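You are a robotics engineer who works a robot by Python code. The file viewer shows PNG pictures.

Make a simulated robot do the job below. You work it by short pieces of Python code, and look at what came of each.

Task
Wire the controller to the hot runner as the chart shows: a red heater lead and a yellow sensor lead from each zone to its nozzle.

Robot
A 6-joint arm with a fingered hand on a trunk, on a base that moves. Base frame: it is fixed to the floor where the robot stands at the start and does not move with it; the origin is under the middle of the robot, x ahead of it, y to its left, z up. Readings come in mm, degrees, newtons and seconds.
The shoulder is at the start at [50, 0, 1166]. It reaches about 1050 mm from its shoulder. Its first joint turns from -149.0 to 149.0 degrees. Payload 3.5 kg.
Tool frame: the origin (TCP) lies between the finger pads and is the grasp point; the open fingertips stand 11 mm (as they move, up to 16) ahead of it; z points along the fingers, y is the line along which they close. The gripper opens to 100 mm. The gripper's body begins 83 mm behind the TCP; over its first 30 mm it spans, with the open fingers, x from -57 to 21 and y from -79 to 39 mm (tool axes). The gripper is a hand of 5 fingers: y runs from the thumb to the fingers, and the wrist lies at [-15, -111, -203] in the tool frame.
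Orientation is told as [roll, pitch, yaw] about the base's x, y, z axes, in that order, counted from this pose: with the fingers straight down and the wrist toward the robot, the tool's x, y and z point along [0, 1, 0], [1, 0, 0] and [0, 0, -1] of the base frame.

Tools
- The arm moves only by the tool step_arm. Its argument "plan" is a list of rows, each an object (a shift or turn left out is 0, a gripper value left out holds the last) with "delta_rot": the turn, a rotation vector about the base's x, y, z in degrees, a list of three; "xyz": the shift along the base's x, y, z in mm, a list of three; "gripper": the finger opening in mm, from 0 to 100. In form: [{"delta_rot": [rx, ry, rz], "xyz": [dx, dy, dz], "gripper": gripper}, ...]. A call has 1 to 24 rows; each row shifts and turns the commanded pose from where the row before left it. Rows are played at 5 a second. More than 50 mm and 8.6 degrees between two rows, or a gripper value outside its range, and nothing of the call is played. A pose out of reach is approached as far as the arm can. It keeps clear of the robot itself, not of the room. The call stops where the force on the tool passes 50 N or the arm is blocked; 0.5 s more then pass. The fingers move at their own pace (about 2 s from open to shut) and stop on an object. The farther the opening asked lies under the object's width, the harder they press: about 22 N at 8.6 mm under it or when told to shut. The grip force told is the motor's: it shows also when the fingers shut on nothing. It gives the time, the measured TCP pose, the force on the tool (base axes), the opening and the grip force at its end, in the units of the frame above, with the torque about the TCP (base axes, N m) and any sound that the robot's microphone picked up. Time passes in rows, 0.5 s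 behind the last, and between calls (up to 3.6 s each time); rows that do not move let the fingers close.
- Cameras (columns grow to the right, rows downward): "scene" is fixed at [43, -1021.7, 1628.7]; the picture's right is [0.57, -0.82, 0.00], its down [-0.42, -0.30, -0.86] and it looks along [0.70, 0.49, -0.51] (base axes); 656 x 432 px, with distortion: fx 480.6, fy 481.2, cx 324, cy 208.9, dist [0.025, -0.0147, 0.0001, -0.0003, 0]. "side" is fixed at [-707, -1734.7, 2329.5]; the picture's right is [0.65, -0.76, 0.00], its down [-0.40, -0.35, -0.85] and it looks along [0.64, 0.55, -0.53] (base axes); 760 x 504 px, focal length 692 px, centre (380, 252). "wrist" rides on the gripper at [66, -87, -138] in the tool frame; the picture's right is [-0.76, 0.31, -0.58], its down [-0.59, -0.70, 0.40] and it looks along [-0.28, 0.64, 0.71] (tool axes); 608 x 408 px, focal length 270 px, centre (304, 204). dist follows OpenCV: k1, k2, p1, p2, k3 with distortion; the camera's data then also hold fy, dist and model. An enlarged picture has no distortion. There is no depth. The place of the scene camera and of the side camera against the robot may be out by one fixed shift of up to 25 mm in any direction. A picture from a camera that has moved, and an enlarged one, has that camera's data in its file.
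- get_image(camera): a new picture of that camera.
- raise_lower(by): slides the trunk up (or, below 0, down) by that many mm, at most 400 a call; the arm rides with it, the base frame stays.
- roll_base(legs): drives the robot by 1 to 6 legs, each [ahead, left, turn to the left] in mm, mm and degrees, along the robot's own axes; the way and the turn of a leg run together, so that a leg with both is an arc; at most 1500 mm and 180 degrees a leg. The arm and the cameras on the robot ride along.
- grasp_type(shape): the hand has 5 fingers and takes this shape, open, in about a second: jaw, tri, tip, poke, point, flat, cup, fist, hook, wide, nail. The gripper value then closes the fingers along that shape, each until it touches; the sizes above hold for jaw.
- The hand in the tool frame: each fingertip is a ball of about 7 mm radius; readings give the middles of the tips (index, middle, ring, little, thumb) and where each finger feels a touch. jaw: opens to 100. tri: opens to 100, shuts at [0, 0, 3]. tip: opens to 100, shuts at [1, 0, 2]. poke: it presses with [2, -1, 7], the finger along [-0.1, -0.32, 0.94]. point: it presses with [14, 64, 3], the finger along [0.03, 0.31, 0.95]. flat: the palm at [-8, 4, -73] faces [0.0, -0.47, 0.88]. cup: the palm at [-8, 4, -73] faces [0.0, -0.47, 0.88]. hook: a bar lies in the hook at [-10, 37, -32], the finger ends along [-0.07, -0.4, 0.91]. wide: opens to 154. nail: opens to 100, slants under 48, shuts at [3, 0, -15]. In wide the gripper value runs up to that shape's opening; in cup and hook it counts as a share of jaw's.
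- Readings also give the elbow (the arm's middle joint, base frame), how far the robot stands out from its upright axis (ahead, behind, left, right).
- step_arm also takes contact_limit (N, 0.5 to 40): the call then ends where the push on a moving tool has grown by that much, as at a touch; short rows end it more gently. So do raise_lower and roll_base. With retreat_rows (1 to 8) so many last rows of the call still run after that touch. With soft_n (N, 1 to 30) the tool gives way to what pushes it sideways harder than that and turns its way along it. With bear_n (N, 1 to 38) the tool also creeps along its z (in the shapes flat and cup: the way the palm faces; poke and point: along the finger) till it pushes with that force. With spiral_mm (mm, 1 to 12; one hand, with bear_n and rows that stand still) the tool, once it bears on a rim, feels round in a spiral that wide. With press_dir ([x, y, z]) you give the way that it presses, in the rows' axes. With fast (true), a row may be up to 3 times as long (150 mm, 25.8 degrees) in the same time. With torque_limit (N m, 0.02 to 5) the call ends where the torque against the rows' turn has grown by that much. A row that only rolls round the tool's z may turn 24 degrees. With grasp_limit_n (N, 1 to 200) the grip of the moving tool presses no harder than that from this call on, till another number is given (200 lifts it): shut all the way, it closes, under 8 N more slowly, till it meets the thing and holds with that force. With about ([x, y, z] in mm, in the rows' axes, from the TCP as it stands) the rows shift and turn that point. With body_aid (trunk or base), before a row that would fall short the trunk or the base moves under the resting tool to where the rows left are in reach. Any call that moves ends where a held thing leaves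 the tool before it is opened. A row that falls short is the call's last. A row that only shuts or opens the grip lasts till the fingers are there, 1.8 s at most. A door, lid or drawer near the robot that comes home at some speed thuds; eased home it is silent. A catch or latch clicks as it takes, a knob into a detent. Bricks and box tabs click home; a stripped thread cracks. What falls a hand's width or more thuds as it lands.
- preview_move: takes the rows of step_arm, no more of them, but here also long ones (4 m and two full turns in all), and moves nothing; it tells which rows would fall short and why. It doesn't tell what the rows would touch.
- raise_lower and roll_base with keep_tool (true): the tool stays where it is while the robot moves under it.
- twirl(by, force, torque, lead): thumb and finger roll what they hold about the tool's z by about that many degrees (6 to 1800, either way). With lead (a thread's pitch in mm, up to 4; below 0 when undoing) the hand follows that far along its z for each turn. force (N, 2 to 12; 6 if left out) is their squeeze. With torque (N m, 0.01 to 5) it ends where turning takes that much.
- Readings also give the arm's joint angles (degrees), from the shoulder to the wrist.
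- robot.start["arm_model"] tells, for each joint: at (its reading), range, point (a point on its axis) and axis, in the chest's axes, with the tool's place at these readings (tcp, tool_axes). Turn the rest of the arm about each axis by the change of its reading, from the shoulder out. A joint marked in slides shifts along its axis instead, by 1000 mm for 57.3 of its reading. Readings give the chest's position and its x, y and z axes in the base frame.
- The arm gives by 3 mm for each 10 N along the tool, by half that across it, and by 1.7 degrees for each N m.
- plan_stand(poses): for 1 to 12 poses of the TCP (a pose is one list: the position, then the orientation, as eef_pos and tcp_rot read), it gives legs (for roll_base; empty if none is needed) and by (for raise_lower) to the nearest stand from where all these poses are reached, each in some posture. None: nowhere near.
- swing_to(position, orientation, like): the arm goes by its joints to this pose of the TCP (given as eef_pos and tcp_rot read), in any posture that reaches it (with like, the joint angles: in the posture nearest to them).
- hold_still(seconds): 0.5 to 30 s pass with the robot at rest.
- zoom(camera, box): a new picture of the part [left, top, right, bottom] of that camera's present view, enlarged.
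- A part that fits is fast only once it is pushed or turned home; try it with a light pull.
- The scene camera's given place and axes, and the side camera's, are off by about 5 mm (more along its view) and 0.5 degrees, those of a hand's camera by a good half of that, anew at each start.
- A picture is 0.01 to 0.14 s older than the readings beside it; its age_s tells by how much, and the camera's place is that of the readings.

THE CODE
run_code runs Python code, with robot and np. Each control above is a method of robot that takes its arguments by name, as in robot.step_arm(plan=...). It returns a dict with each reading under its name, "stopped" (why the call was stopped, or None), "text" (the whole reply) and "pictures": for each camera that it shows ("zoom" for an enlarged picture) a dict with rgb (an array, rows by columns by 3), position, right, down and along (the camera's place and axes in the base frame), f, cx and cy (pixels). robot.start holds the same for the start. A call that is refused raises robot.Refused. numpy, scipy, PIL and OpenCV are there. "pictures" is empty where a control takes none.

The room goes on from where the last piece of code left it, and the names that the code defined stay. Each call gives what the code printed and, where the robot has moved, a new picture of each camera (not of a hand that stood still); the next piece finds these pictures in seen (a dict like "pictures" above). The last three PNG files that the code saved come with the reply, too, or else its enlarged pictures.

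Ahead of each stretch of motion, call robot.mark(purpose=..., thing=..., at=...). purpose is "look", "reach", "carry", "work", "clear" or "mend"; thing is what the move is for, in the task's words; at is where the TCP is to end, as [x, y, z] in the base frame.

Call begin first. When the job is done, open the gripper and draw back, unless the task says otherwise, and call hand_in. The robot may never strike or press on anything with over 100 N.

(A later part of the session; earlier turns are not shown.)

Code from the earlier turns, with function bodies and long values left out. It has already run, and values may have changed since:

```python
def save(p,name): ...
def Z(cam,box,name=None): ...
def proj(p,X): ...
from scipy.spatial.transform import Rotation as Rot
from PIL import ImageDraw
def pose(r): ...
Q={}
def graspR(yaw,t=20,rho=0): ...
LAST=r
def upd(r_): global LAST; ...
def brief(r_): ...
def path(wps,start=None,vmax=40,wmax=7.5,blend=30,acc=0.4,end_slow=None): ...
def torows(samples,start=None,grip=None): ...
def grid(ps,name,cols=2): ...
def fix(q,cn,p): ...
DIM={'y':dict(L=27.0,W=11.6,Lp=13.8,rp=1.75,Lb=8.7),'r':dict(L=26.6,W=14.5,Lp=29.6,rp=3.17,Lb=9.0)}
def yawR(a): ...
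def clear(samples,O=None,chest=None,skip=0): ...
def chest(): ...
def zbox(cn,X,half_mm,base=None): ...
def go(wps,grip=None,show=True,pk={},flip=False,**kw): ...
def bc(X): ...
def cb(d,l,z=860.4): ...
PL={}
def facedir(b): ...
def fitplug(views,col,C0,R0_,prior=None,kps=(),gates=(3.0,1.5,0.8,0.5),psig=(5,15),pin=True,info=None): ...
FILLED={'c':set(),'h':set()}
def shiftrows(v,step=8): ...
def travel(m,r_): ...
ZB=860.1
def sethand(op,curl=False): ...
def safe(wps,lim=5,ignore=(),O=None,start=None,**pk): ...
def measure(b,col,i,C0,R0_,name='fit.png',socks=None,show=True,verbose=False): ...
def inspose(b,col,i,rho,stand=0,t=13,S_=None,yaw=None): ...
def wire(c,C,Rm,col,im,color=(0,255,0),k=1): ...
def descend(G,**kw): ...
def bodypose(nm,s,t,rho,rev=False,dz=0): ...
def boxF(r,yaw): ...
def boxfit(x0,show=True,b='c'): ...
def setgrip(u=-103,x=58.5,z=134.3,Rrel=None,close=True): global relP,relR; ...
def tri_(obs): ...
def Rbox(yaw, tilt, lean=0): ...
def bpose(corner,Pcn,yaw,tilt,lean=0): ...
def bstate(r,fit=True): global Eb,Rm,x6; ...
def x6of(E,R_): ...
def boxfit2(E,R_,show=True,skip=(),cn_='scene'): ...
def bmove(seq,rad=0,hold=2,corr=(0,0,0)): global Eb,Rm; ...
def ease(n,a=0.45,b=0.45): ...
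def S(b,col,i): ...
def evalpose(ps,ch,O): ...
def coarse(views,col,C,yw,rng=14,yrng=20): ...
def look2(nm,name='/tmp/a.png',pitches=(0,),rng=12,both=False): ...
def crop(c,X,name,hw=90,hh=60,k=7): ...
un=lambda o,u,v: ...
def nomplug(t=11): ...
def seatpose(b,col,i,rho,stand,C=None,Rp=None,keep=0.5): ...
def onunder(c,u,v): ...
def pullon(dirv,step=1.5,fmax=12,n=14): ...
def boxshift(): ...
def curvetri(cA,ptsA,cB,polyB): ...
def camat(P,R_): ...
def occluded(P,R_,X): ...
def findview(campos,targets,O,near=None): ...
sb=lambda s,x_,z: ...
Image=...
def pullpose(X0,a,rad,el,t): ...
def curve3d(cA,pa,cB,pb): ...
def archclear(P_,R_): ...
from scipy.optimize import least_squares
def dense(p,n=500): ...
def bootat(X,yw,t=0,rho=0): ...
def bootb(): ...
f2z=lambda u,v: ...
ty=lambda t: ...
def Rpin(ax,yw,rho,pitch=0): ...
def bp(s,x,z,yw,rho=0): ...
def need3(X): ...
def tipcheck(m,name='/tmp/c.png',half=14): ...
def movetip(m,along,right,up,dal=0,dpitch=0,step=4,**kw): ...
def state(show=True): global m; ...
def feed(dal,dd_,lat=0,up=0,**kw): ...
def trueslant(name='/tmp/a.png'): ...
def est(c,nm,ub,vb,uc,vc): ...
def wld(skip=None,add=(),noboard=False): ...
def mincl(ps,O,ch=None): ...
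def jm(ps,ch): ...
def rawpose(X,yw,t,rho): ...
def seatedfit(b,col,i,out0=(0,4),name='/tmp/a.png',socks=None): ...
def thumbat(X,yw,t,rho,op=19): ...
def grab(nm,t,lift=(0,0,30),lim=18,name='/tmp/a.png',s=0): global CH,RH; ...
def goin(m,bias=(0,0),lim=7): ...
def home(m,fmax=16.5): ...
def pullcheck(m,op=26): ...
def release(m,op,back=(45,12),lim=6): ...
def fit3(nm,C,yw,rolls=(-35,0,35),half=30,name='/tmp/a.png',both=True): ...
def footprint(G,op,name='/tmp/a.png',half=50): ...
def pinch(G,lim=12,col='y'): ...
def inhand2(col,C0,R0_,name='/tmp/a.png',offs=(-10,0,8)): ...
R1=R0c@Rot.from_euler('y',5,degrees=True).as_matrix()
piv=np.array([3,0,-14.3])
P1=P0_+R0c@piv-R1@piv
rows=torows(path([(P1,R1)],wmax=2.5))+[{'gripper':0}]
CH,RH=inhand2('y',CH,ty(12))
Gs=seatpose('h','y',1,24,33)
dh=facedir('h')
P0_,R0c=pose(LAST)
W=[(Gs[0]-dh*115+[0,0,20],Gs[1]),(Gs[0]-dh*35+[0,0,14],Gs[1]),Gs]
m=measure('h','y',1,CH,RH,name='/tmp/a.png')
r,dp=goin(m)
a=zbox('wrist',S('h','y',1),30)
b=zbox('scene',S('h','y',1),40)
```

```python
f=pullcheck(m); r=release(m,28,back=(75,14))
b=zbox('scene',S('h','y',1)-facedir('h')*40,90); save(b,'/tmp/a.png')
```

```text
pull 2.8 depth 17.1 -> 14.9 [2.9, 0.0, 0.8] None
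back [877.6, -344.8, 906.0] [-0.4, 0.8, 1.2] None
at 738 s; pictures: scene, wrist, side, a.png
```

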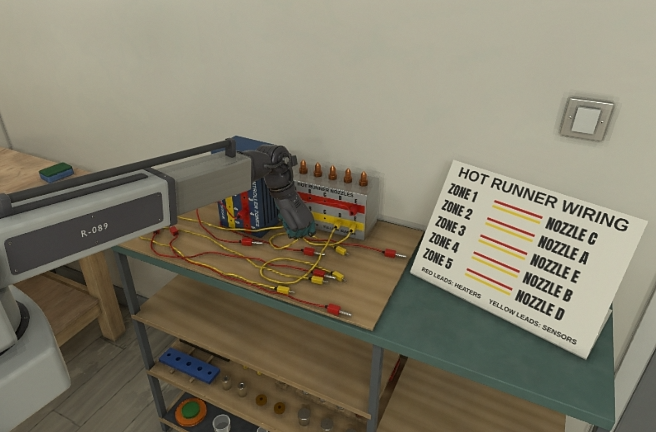

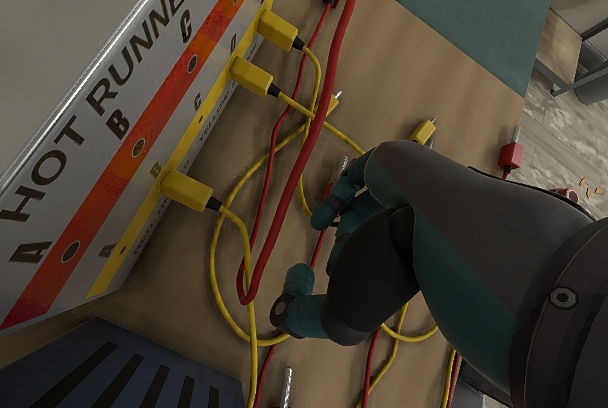

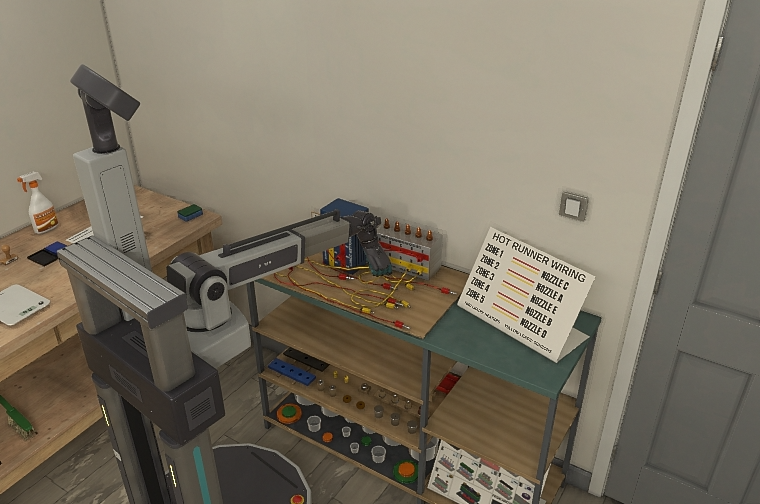

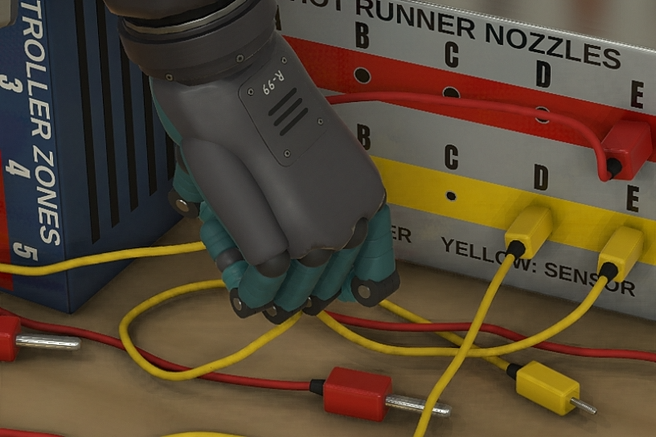

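```python
print(PL['Ly2'],bc(np.r_[PL['Ly2'][0][:2],0]))
PL['Lr2']=(cb(80,95,868),60.); sethand(22)
G=bodypose('Ly2',-2,12,0); H=(G[0]+[0,0,30],G[1]); print(evalpose([G,H],chest()[0],wld('Ly2')))
P0_,R0c=pose(LAST)
W=[(P0_+[-30,-4,38],R0c),(cb(100,410,975),graspR(30,12,14)),(cb(105,250,985),graspR(75,12,4)),(cb(95,70,935),graspR(108,12,0)),H]
safe(W,ignore=('Ly2','board'),vmax=42,wmax=8.4)
robot.mark(purpose='reach',thing='yellow sensor lead for nozzle C',at=[float(x) for x in G[0]])
r=go(W,grip=22,pk=dict(vmax=42,wmax=8.4))
C2,y2,Rp=look2('Ly2')
c_=fix(Q,'scene',Z('scene',[130,150,430,350])); Image.fromarray(np.asarray(c_['rgb'])).resize((1312,874),Image.LANCZOS).save('/tmp/b.png')
```

```text
(array([701.7,  72.5, 866.6]), np.float64(110.86355064552608)) [90.6 19.2]
(34, np.float64(3.3), 78, (0.1, 'board', 3), array([  5., -37.,  11.]))
rows 18 [] {}
stopped: None | t: 742.0 | eef_pos: [701.0, 70.5, 880.6] | tcp_rot: [12.0, 0.2, 20.8] | force: [-0.8, -0.3, 0.3] | moment: [-0.03, 0.01, 0.01] | grip_width: 21.9 | grasp_force: 0.2 | fingertips: [[3.0, 18.1, -14.0], [-8.3, -12.6, -31.9], [-23.3, -16.2, -40.8], [-32.8, -16.3, -50.2], [3.2, -20.0, -14.5]] | joint angles: [-30.8, 75.2, 0.0, 3.3, 5.8, -37.0, 10.7] | joints allow a turn about the tool's z of: [160.0, -180.0]
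Ly2 was [701.7  72.5] 110.9 now [695.6  69.7 866.6] pitch,yaw,roll [ -0.  118.7   0.2] [(290, 7)] 8.5
at 742 s; pictures: scene, wrist, side, a.png, b.png
```

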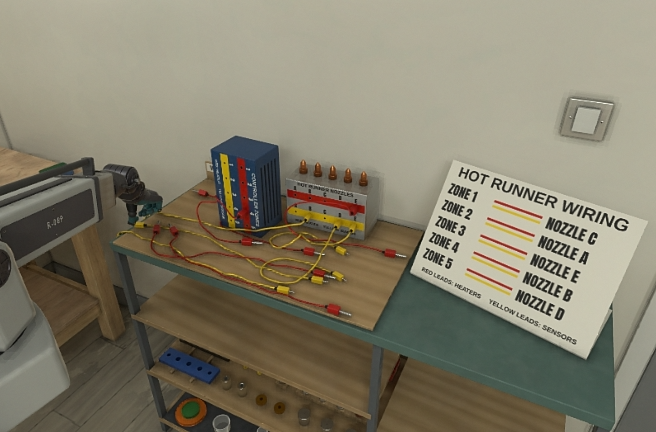

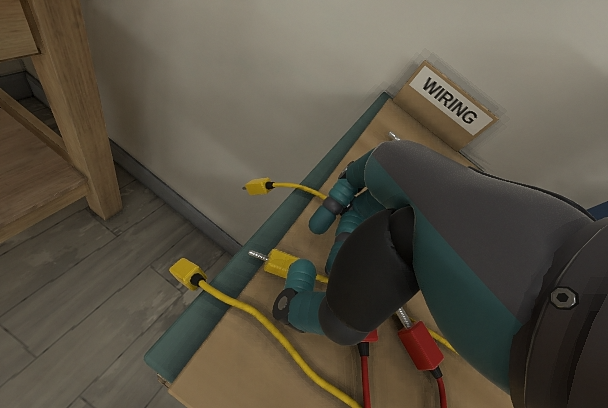

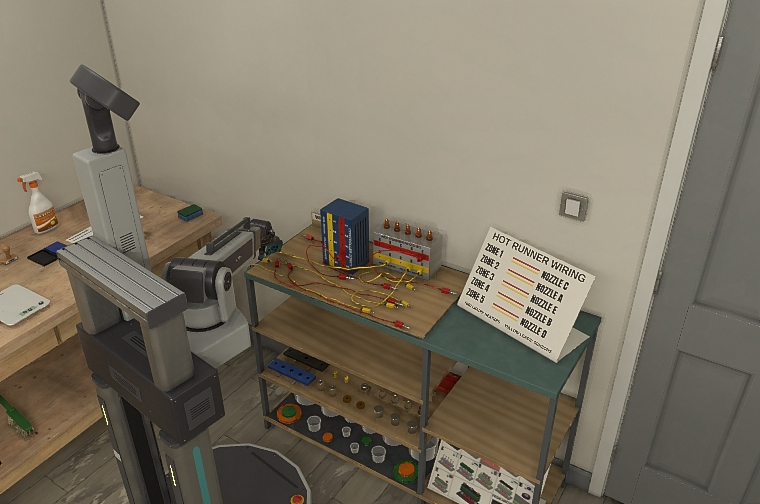

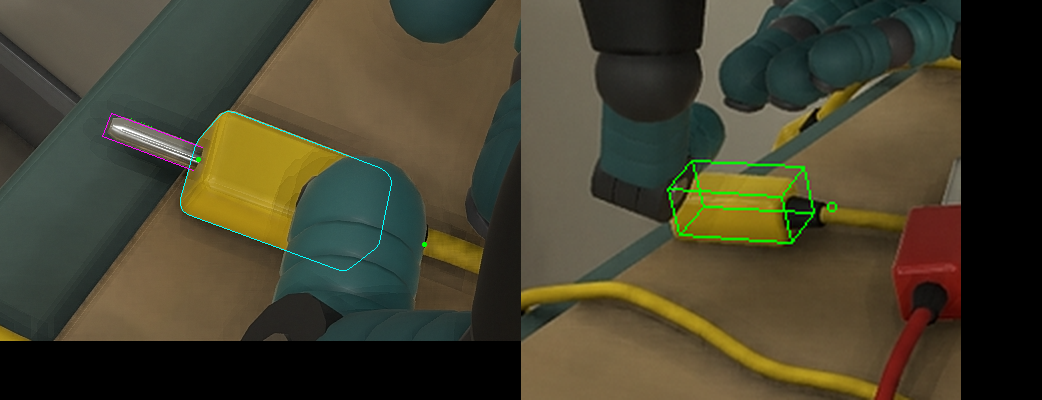

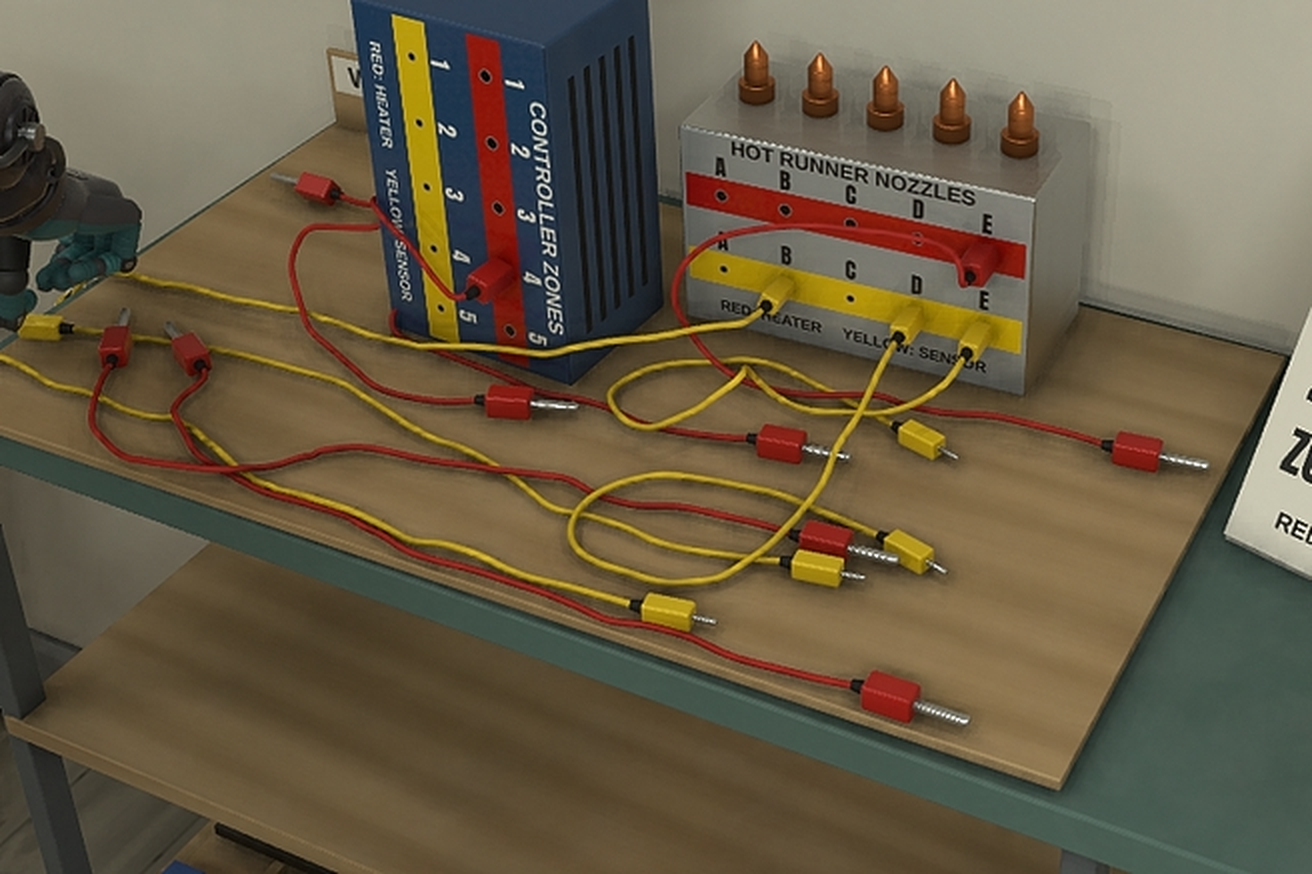

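```python
PL['Ly2']=(C2,y2); G=bodypose('Ly2',-3,13,0); print(evalpose([G],chest()[0],wld('Ly2')))
r=descend(G)
ok=pinch(G,18); print(ok); assert ok
PL.pop('Ly2'); sethand(11,True)
robot.mark(purpose='carry',thing='yellow sensor lead into nozzle C',at=[float(x) for x in inspose('h','y',2,15)[0]])
r=go([(pose(LAST)[0]+[0,0,9],pose(LAST)[1]),rawpose(cb(125,28,ZB+17),112,13,0),rawpose(cb(165,52,ZB+19),100,13,0)],pk=dict(vmax=18,wmax=5,blend=6))
CH,RH=inhand2('y',np.array([6.5,-1,-13]),ty(12))
c_=fix(Q,'scene',Z('scene',[110,170,290,290])); Image.fromarray(np.asarray(c_['rgb'])).resize((1312,874),Image.LANCZOS).save('/tmp/b.png')
```

```text
(34, np.float64(3.9), 79, (0.1, 'board', 3), array([ 18., -36.,  -7.]))
down [695.5, 68.1, 852.2] [0.6, 0.9, 2.5] [[-2.0, 14.6, -7.9], None, None, None, None] None
err [-1.6 -0.   1.7]
closed 4.4 [-1.4, -0.3, 2.8] [[4.1, 5.1, -14.2], None, None, None, [3.4, -7.9, -13.5]] [3.8, 8.9, -16.3] [3.0, -12.8, -14.4]
True
stopped: None | t: 747.1 | eef_pos: [781.2, 51.6, 863.4] | tcp_rot: [13.1, -0.1, 9.9] | force: [0.3, 0.0, -0.7] | moment: [-0.02, -0.02, 0.03] | grip_width: 3.8 | grasp_force: 17.8 | fingertips: [[4.6, 8.4, -15.3], [-7.7, -15.0, -48.4], [-23.3, -18.5, -54.8], [-31.6, -16.6, -62.6], [3.0, -12.8, -14.4]] | touch: [[4.3, 4.9, -14.1], None, None, None, [2.6, -7.2, -14.0]] | joint angles: [-27.1, 74.8, 0.0, 6.5, -0.3, -35.8, 21.7] | joints allow a turn about the tool's z of: [150.0, -180.0]
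in hand [  5.9  -2.5 -12.5] [ 9.8 -3.4 -3. ] [(474, 24)] 34.4
at 747 s; pictures: scene, wrist, side, a.png, b.png
```

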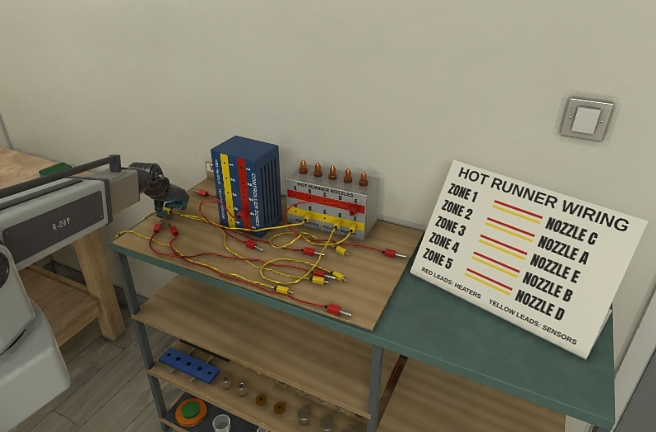

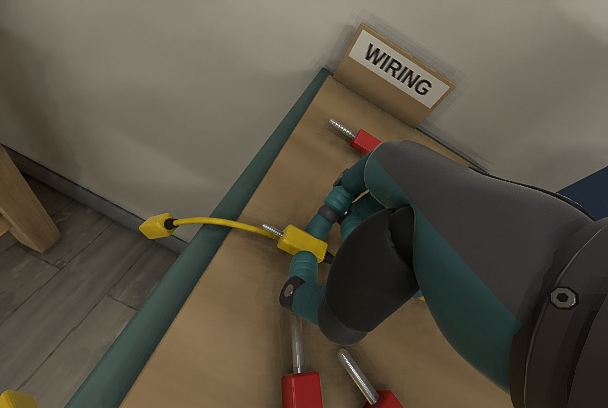

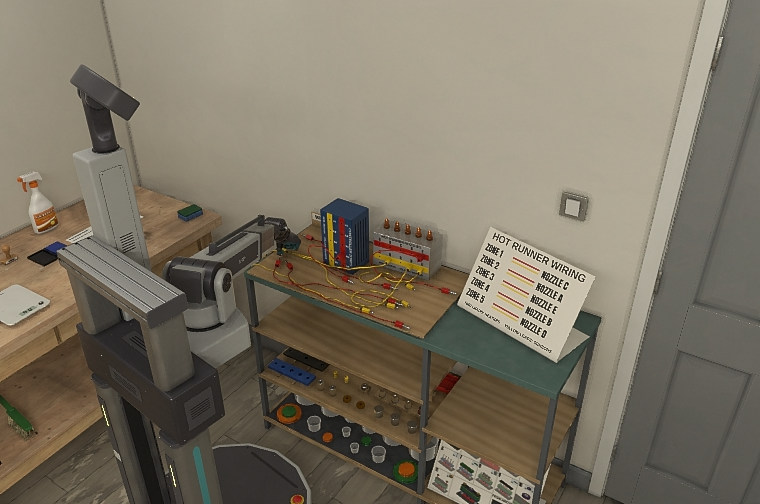

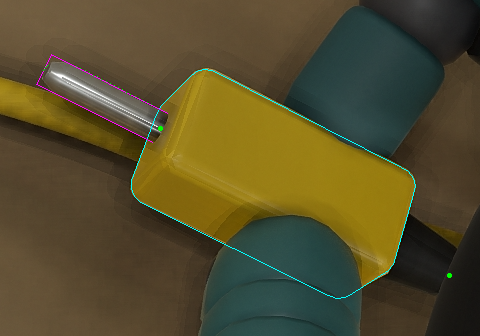

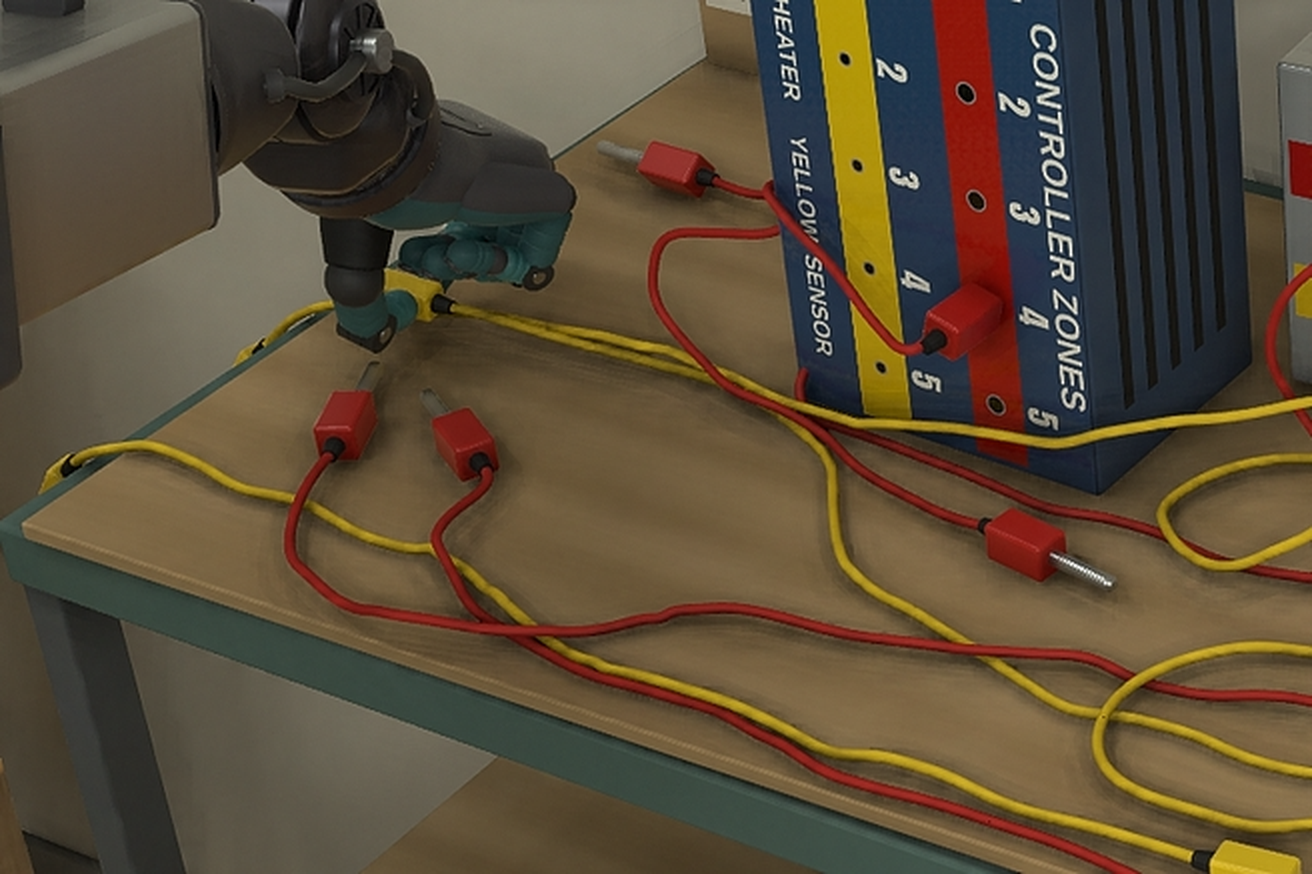

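```python
W=[rawpose(cb(112,42,ZB+62),100,13,0),rawpose(cb(85,190,ZB+150),72,13,0),rawpose(cb(92,420,ZB+175),32,13,4),rawpose(cb(105,680,ZB+165),14,13,8)]
safe(W,vmax=40,wmax=7.5,blend=35)
r=go(W,pk=dict(vmax=40,wmax=7.5,blend=35))
c_=fix(Q,'scene',Z('scene',[130,150,430,350])); Image.fromarray(np.asarray(c_['rgb'])).resize((1312,874),Image.LANCZOS).save('/tmp/b.png')
```

```text
rows 20 [(5, 3, np.float64(-0.4)), (6, 3, np.float64(-1.1)), (7, 3, np.float64(-1.3)), (8, 3, np.float64(-1.2)), (9, 3, np.float64(-1.0)), (10, 3, np.float64(-0.6))] {}
Traceback (most recent call last):
  File "code359", line 2, in <module>
    safe(W,vmax=40,wmax=7.5,blend=35)
    ~~~~^^^^^^^^^^^^^^^^^^^^^^^^^^^^^
  File "code79", line 5, in safe
    assert not bad and all(v[0]>lim for k,v in cl.items() if not any(k.startswith(g) for g in ignore))
           ^^^^^^^^^^^^^^^^^^^^^^^^^^^^^^^^^^^^^^^^^^^^^^^^^^^^^^^^^^^^^^^^^^^^^^^^^^^^^^^^^^^^^^^^^^^
AssertionError
at 747 s; pictures: none, as the robot has not moved
```

```python
W=[rawpose(cb(115,42,ZB+62),100,13,0),rawpose(cb(112,190,ZB+150),68,13,3),rawpose(cb(105,420,ZB+175),28,13,8),rawpose(cb(105,680,ZB+165),14,13,8)]
safe(W,vmax=40,wmax=7.5,blend=35)
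r=go(W,pk=dict(vmax=40,wmax=7.5,blend=35))
c_=fix(Q,'scene',Z('scene',[130,150,430,350])); Image.fromarray(np.asarray(c_['rgb'])).resize((1312,874),Image.LANCZOS).save('/tmp/b.png')
```

```text
rows 20 [] {}
stopped: None | t: 751.8 | eef_pos: [813.1, -578.8, 1011.9] | tcp_rot: [13.3, 8.4, -75.5] | force: [-0.1, 0.4, -0.6] | moment: [-0.01, 0.0, -0.01] | grip_width: 3.8 | grasp_force: 17.8 | fingertips: [[4.6, 8.4, -15.3], [-7.7, -15.0, -48.4], [-23.3, -18.5, -54.8], [-31.6, -16.6, -62.6], [3.0, -12.8, -14.4]] | touch: [[4.0, 4.7, -14.9], None, None, None, [3.1, -7.7, -14.0]] | joint angles: [21.8, 90.5, 0.0, 7.2, -18.0, -64.8, 63.1] | joints allow a turn about the tool's z of: [90.0, -180.0]
at 752 s; pictures: scene, wrist, side, b.png
```

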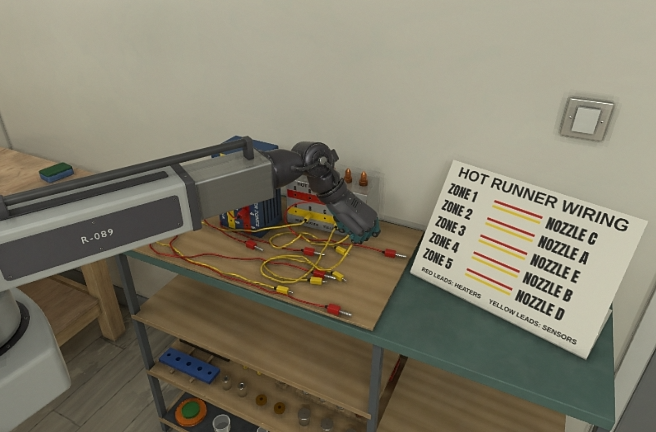

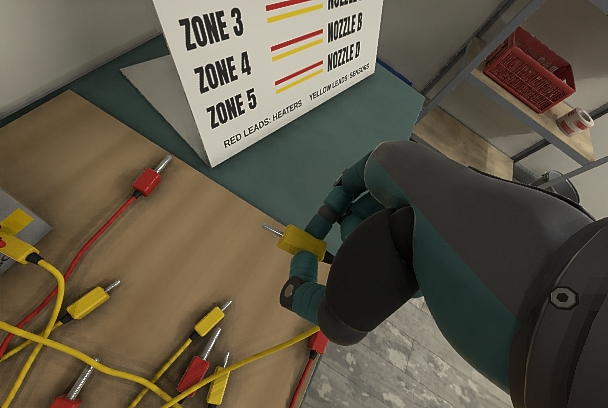

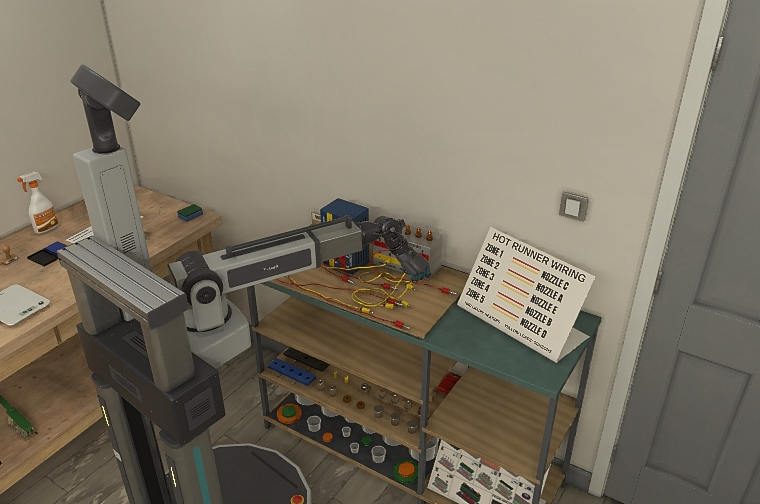

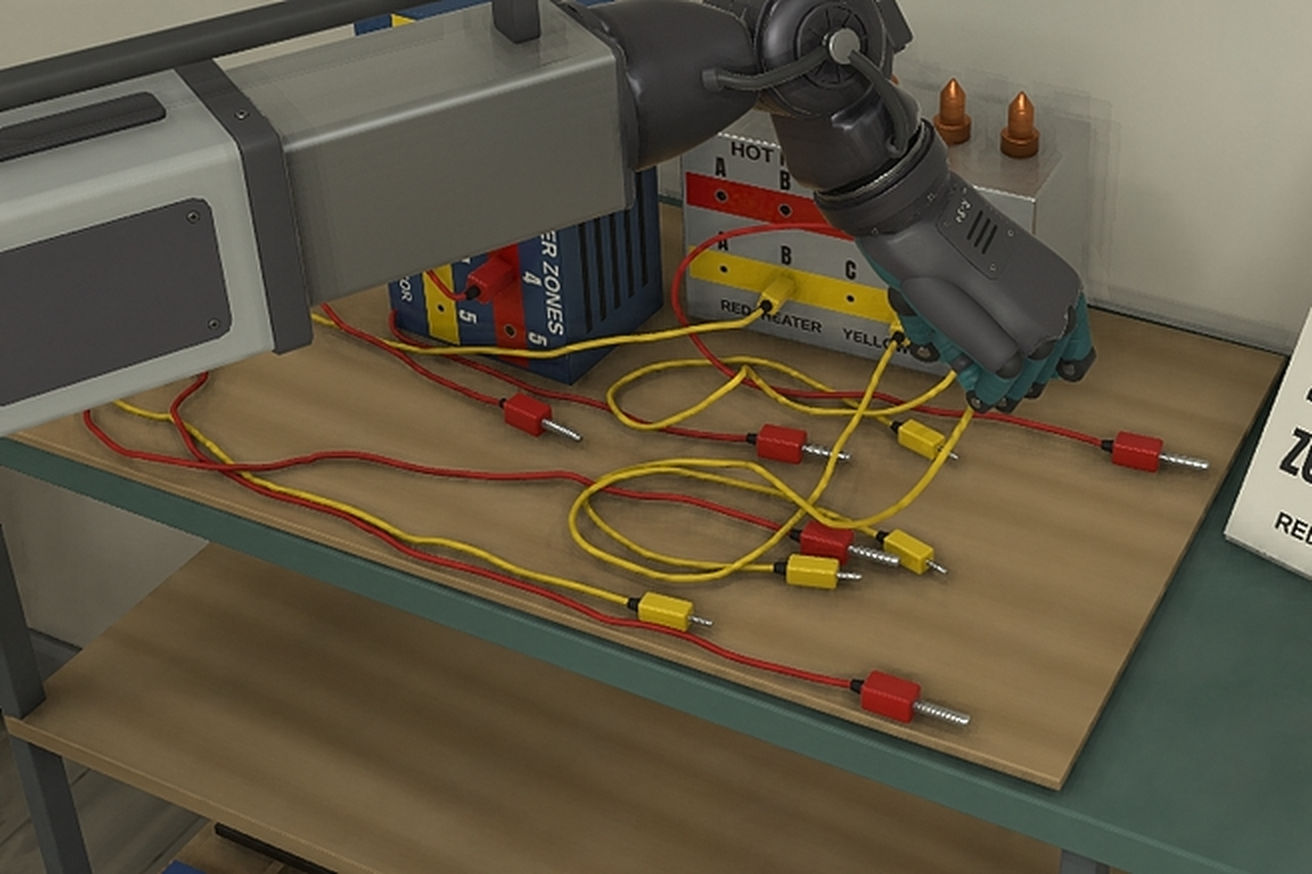

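```python
CH,RH=inhand2('y',CH,RH,name=None)
for rho in (8,12,16,20):
    ps=[seatpose('h','y',2,rho,s_) for s_ in (33,0,-14)]; sethand(11,True); c1=clear(ps,wld()); sethand(26); c2=clear(ps[-1:],wld()); print(rho,jm(ps,chest()[0]),{k:v[0] for k,v in c1.items() if v[0]<15},{k:v[0] for k,v in c2.items() if v[0]<12})
sethand(11,True)
```

```text
in hand [  5.8  -2.  -11.9] [ 9.3 -3.8 -3.4] [(485, 24)] 26.7
8 20 {'c': 4.0, 'h': 10.0, 'nozzles': -3.7, 'hy3': 5.9, 'hy3b': 8.8, 'hy1': 1.9, 'hy1b': 4.7} {'c': 4.0, 'h': 9.5, 'nozzles': -3.7, 'hy3': 0.4, 'hy3b': 6.1, 'hy1': 2.1, 'hy1b': 6.9}
12 19 {'h': 10.0, 'nozzles': -1.3, 'hy3': 3.7, 'hy3b': 6.5, 'hy1': 4.6, 'hy1b': 7.4} {'h': 9.5, 'nozzles': -1.3, 'hy3': -1.3, 'hy3b': 3.9, 'hy1': 4.5, 'hy1b': 9.6}
16 19 {'h': 10.0, 'nozzles': 1.2, 'hy3': 1.7, 'hy3b': 4.3, 'hy1': 7.3, 'hy1b': 10.2} {'h': 9.5, 'nozzles': 1.2, 'hy3': -4.0, 'hy3b': 2.0, 'hy1': 6.9}
20 18 {'h': 10.0, 'nozzles': 3.3, 'hy3': -0.1, 'hy3b': 2.2, 'hy1': 10.0, 'hy1b': 12.9} {'h': 9.5, 'nozzles': 3.3, 'hy3': -6.7, 'hy3b': 0.8, 'hy1': 9.4}
at 752 s; pictures: 1776_zoom.png
```

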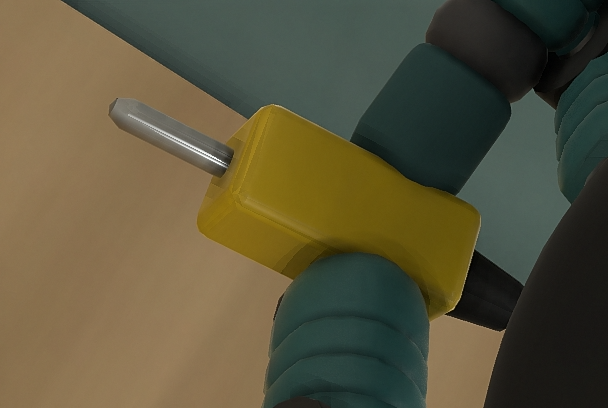

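```python
Gs=seatpose('h','y',2,13,33)
W=[rawpose(cb(112,590,ZB+105),12,13,11),(Gs[0]-dh*85+[0,0,26],Gs[1]),(Gs[0]-dh*30+[0,0,14],Gs[1]),Gs]
safe(W,vmax=32,wmax=7.5,blend=18,lim=0)
robot.mark(purpose='carry',thing='yellow sensor lead into nozzle C',at=[float(x) for x in seatpose('h','y',2,13,-14)[0]])
r=go(W,pk=dict(vmax=32,wmax=7.5,blend=18,end_slow=0.3))
m=measure('h','y',2,CH,RH,name='/tmp/a.png')
b=zbox('scene',S('h','y',2)-dh*80-[0,0,30],110); save(b,'/tmp/b.png')
```

```text
rows 11 [] {}
stopped: None | t: 754.7 | eef_pos: [915.9, -388.8, 889.9] | tcp_rot: [8.5, 12.7, -82.1] | force: [0.0, 0.1, -0.6] | moment: [0.0, 0.01, -0.02] | grip_width: 3.8 | grasp_force: 17.9 | fingertips: [[4.6, 8.4, -15.3], [-7.7, -15.0, -48.4], [-23.3, -18.5, -54.8], [-31.6, -16.6, -62.6], [3.0, -12.8, -14.4]] | touch: [[4.0, 5.6, -15.3], None, None, None, [3.9, -8.9, -13.7]] | joint angles: [3.5, 81.3, 0.0, 12.7, -23.9, -70.7, 88.3] | joints allow a turn about the tool's z of: [60.0, -180.0]
shift [-0.04, -3.26, -0.63, -0.01, 0.0, -0.0] {('y', 0): (0.21, [-0.0, 0.0])}
plug [  5.7  -2.  -11.8] [11.1 -3.9 -4.3] [(496, 20)] cost 34.4 | tip [33.1 -3.9 -6.4] | tip-socket along,right,up [-28.4, -5.2, -1.23] axis right,up deg [-0.6 -1.6]
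at 755 s; pictures: scene, wrist, side, a.png, b.png
```

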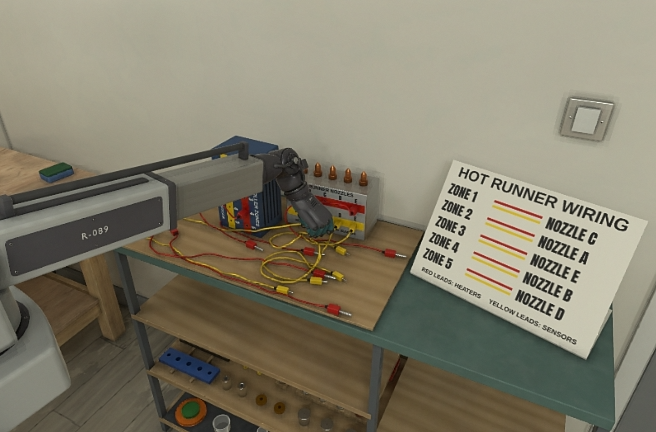

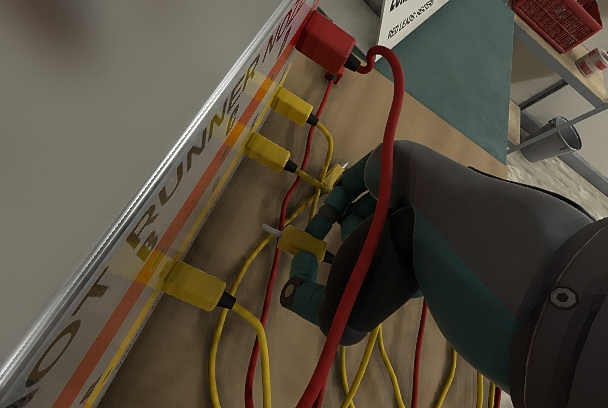

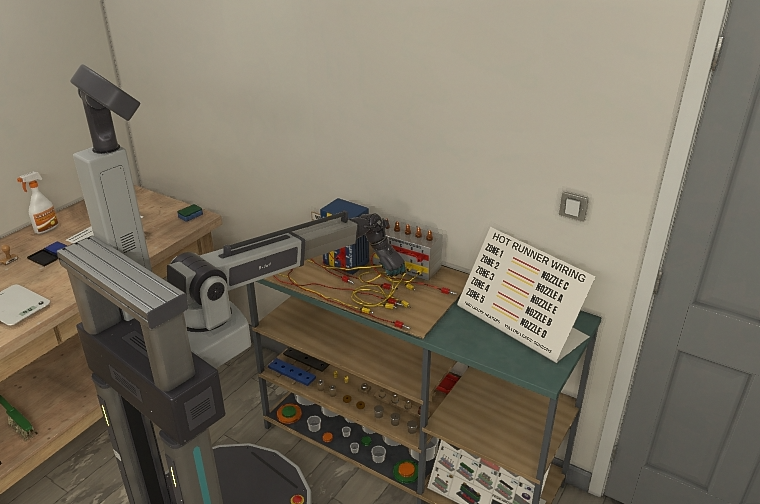

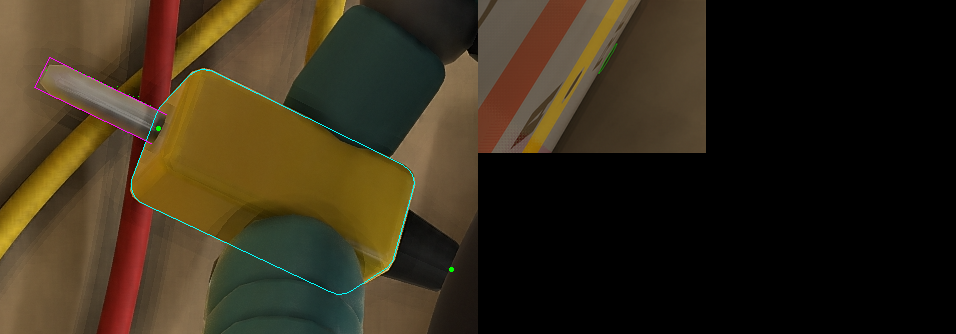

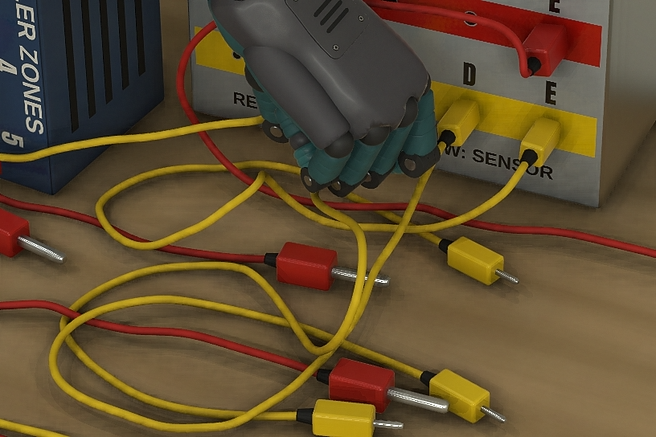

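```python
ROLL={('h','y',1):24,('h','y',3):5,('h','y',4):5,('h','r',4):5}
def plugobs(b,w0,skip=(),show=None):
    c0=fix(Q,'wrist',w0); dd=facedir(b); out={}; ims=[]
    for (cc,j) in sorted(FILLED[b]):
        if (cc,j) in skip: continue
        X=S(b,cc,j)-dd*DIM[cc]['L']/2; zz=(X-c0['position'])@c0['along']; u,v=proj(c0,X)
        if not(zz>60 and 25<u<345 and 25<v<385): continue
        c=fix(Q,'wrist',zbox('wrist',X,22,w0)); res=[]
        for ro in (-25,0,25):
            R0p=yawR(Q[b+'a']+90)@Rot.from_euler('x',ro,degrees=True).as_matrix(); inf={}
            pr=lambda C_,Rq:[(C_[2]-X[2])/0.5]+list(np.cross(dd,Rq[:,0])/0.03)
            C2,Rp,n=fitplug([c],cc,X,R0p,prior=pr,psig=(5,25),info=inf,gates=(4,2.5,1.5,0.8,0.5),pin=False); res.append((inf['cost']-0.3*n[0][0],C2,Rp,n,inf))
        _,C2,Rp,n,inf=min(res,key=lambda t:t[0]); U=yawR(Q[b+'a'])[:,0]; e=C2-X
        print((cc,j),'off along,right,up',np.round([e@dd,e@U,e[2]],2).tolist(),'roll',round(np.degrees(np.arcsin(Rp[2,1]))),n,round(inf['cost'],1))
        if n[0][0]>60: out[(cc,j)]=(c,X,proj(c,C2),C2)
        im=Image.fromarray(np.asarray(c['rgb'])); wire(c,C2,Rp,cc,im); ims.append(np.array(im.resize((456,306))))
    if show and ims: grid(ims,show)
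    return out
def relocate(m,ob):
    o=next(iter(ob.values()))[0]['position']
    def f(x):
        Rr=Rot.from_rotvec(np.radians(x[3:])).as_matrix()
        return np.concatenate([(proj(c,o+Rr@(X+x[:3]-o))-uv)/(0.35*c['f']/np.linalg.norm(X-o)) for c,X,uv,_ in ob.values()]+[x[:3]/[5,5,1.5],x[3:]/0.15])
    s=least_squares(f,np.zeros(6),loss='soft_l1'); Rr=Rot.from_rotvec(np.radians(s.x[3:])).as_matrix(); b=m['b']
    m['sock']=o+Rr@(S(b,m['col'],m['i'])+s.x[:3]-o); m['e']=m['P']+m['R']@m['tip']-m['sock']; dd=facedir(b); U=yawR(Q[b+'a'])[:,0]; e=m['e']
    print('shift',s.x.round(2).tolist(),'res',s.fun[:-6].round(1).tolist(),'tip-socket along,right,up',np.round([e@dd,e@U,e[2]],2).tolist())
ob=plugobs('h',m['w0'],show='/tmp/a.png'); relocate(m,ob)
```

```text
('r', 4) off along,right,up [3.35, -7.82, 4.32] roll -23 [(603, 0)] 82.9
('y', 1) off along,right,up [2.63, -2.47, 0.6] roll 26 [(698, 0)] 13.6
('y', 3) off along,right,up [3.73, -1.93, 0.31] roll -9 [(580, 0)] 37.3
('y', 4) off along,right,up [2.83, -2.29, 0.77] roll 3 [(529, 0)] 17.8
shift [2.47, 2.96, 0.69, -0.02, 0.03, 0.11] res [0.7, 0.2, -0.8, -0.7, 1.4, 1.4, -1.1, -0.3] tip-socket along,right,up [-32.12, 0.39, -2.55]
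at 755 s; pictures: a.png
```

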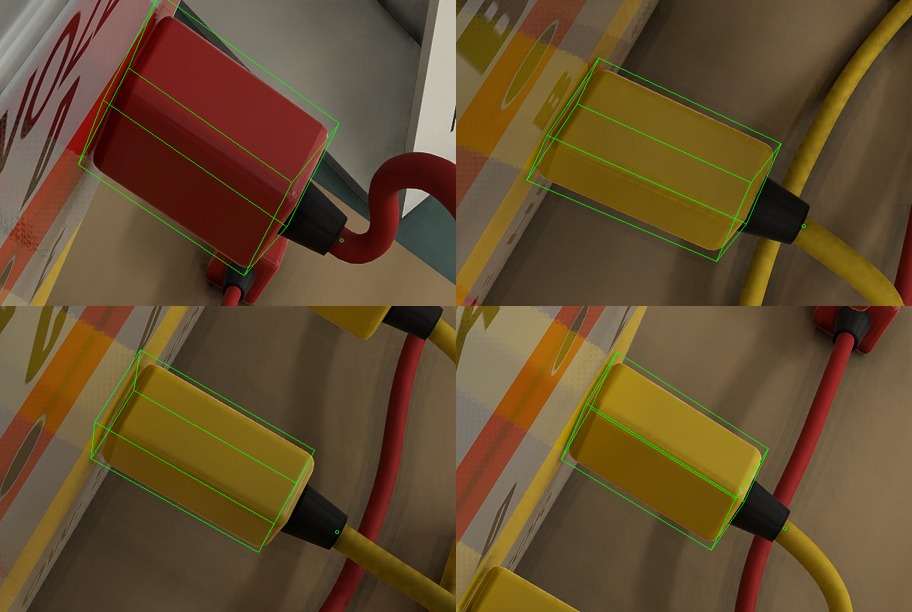

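```python
robot.mark(purpose='work',thing='yellow sensor lead into nozzle C',at=[float(x) for x in seatpose('h','y',2,13,-14)[0]])
r,dp=goin(m,bias=(0,-0.3))
if dp>4 :
    sn=home(m); print('snap',sn)
b=zbox('scene',S('h','y',2),50); save(b,'/tmp/a.png')
```

```text
depth 6.8 [-4.3, -1.0, 1.4] None None
depth 13.3 [-16.9, -1.6, 0.9] None None
depth 15.1 [-20.1, -3.0, 1.1] None None
snap False
at 759 s; pictures: scene, wrist, side, a.png
```

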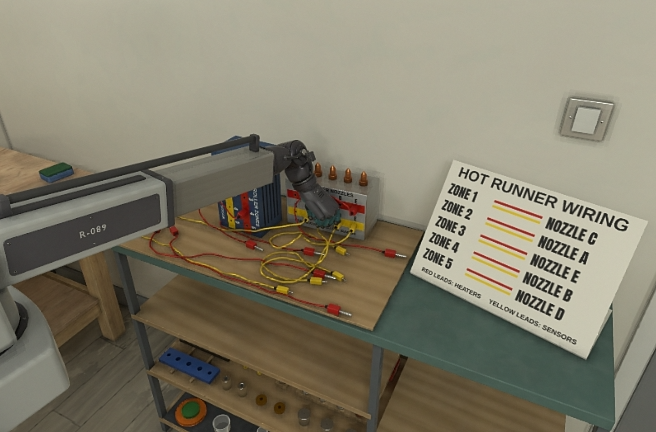

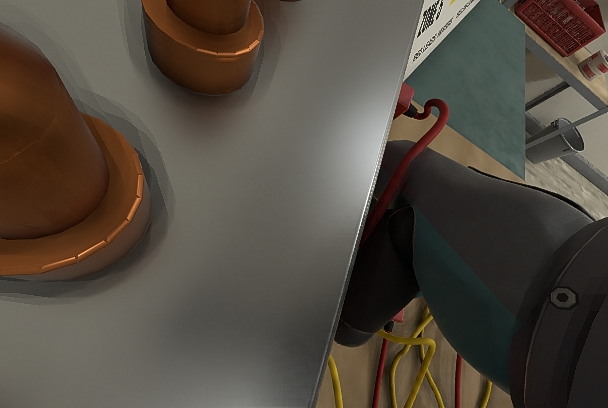

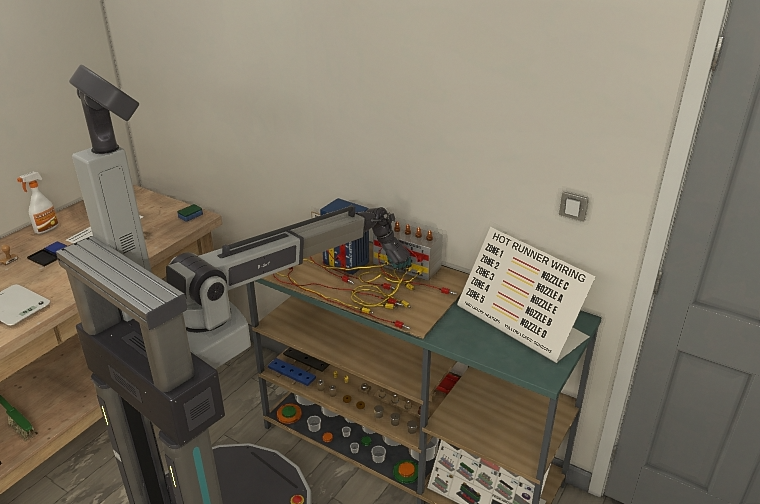

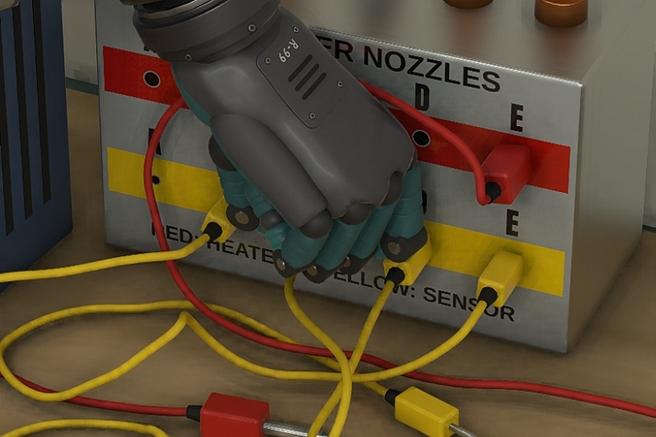

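```python
brief(LAST)
cs=fix(Q,'side',zbox('side',S('h','y',2)+[0,0,70],90)); im=Image.fromarray(np.asarray(cs['rgb'])); im.save('/tmp/a.png')
cs=fix(Q,'scene',zbox('scene',S('h','y',2)+[0,0,70],130)); im=Image.fromarray(np.asarray(cs['rgb'])).resize((1312,874),Image.LANCZOS); dr=ImageDraw.Draw(im)
for cc in 'yr':
    for j in range(5):
        u,v=proj(cs,S('h',cc,j))*2; dr.ellipse([u-3,v-3,u+3,v+3],outline=(0,255,0))
im.save('/tmp/b.png')
```

```text
stopped: None | t: 759.3 | eef_pos: [962.4, -380.6, 893.1] | tcp_rot: [8.7, 12.4, -82.5] | force: [-20.1, -3.0, 1.1] | moment: [-0.01, -0.29, -0.14] | grip_width: 3.8 | grasp_force: 17.8 | fingertips: [[4.6, 8.4, -15.3], [-7.7, -15.0, -48.4], [-23.3, -18.5, -54.8], [-31.6, -16.6, -62.6], [-2.1, -12.0, -14.0]] | touch: [[1.8, 5.5, -14.3], None, None, None, [-0.7, -6.5, -14.1]] | joint angles: [2.5, 81.9, 0.0, 15.3, -24.2, -71.7, 89.5] | joints allow a turn about the tool's z of: [30.0, -160.0]
at 759 s; pictures: a.png, b.png
```

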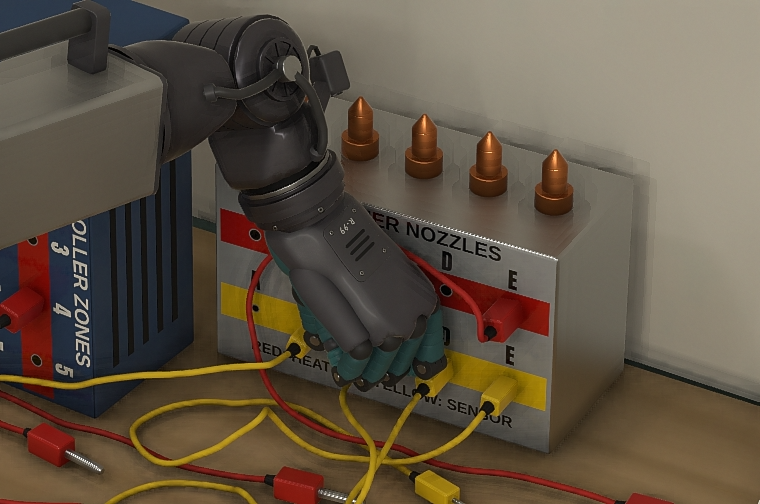

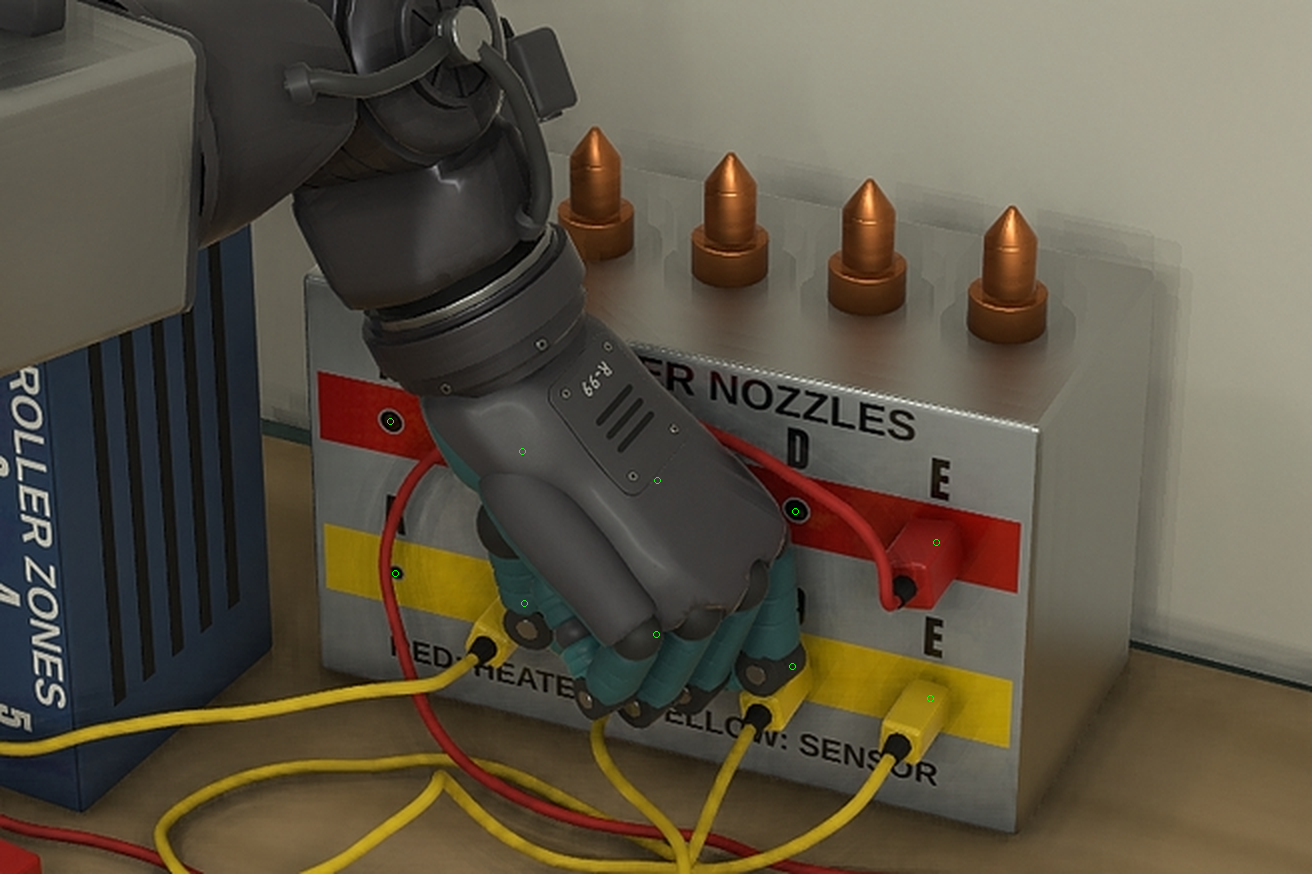

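```python
def turn_about(X,rv,shift=(0,0,0),n=2):
    P_,R_=pose(LAST); Rr=Rot.from_rotvec(np.radians(rv)); ps=[]
    for k in range(1,n+1):
        Rk_=Rot.from_rotvec(np.radians(np.array(rv)*k/n)).as_matrix(); ps.append((X+Rk_@(P_-X)+np.array(shift)*k/n,Rk_@R_))
    return torows(ps)
P_,R_=pose(LAST); Xp=P_+R_@np.array([18,-3,-9.5])
r=upd(robot.step_arm(plan=turn_about(Xp,-dh*4,shift=-dh*4))); print(round(travel(m,r),1),r['force'],r['moment'],r.get('touch'),r.get('heard'))
r=upd(robot.step_arm(plan=shiftrows(dh*3.5,2))); print(round(travel(m,r),1),r['force'],r['moment'],r.get('touch'),r.get('heard'),r['fingertips'])
```

```text
13.4 [-10.7, -2.5, 0.4] [0.03, -0.15, 0.0] [[3.2, 5.5, -14.3], None, None, None, [-0.1, -7.0, -13.1]] None
15.8 [-14.7, -3.1, 0.2] [0.09, -0.24, -0.06] [[2.4, 4.7, -14.1], None, None, None, [-1.4, -7.1, -14.2]] None [[4.6, 8.4, -15.3], [-7.7, -15.0, -48.4], [-23.3, -18.5, -54.8], [-31.6, -16.6, -62.6], [-1.5, -11.0, -13.4]]
at 761 s; pictures: scene, wrist, side
```

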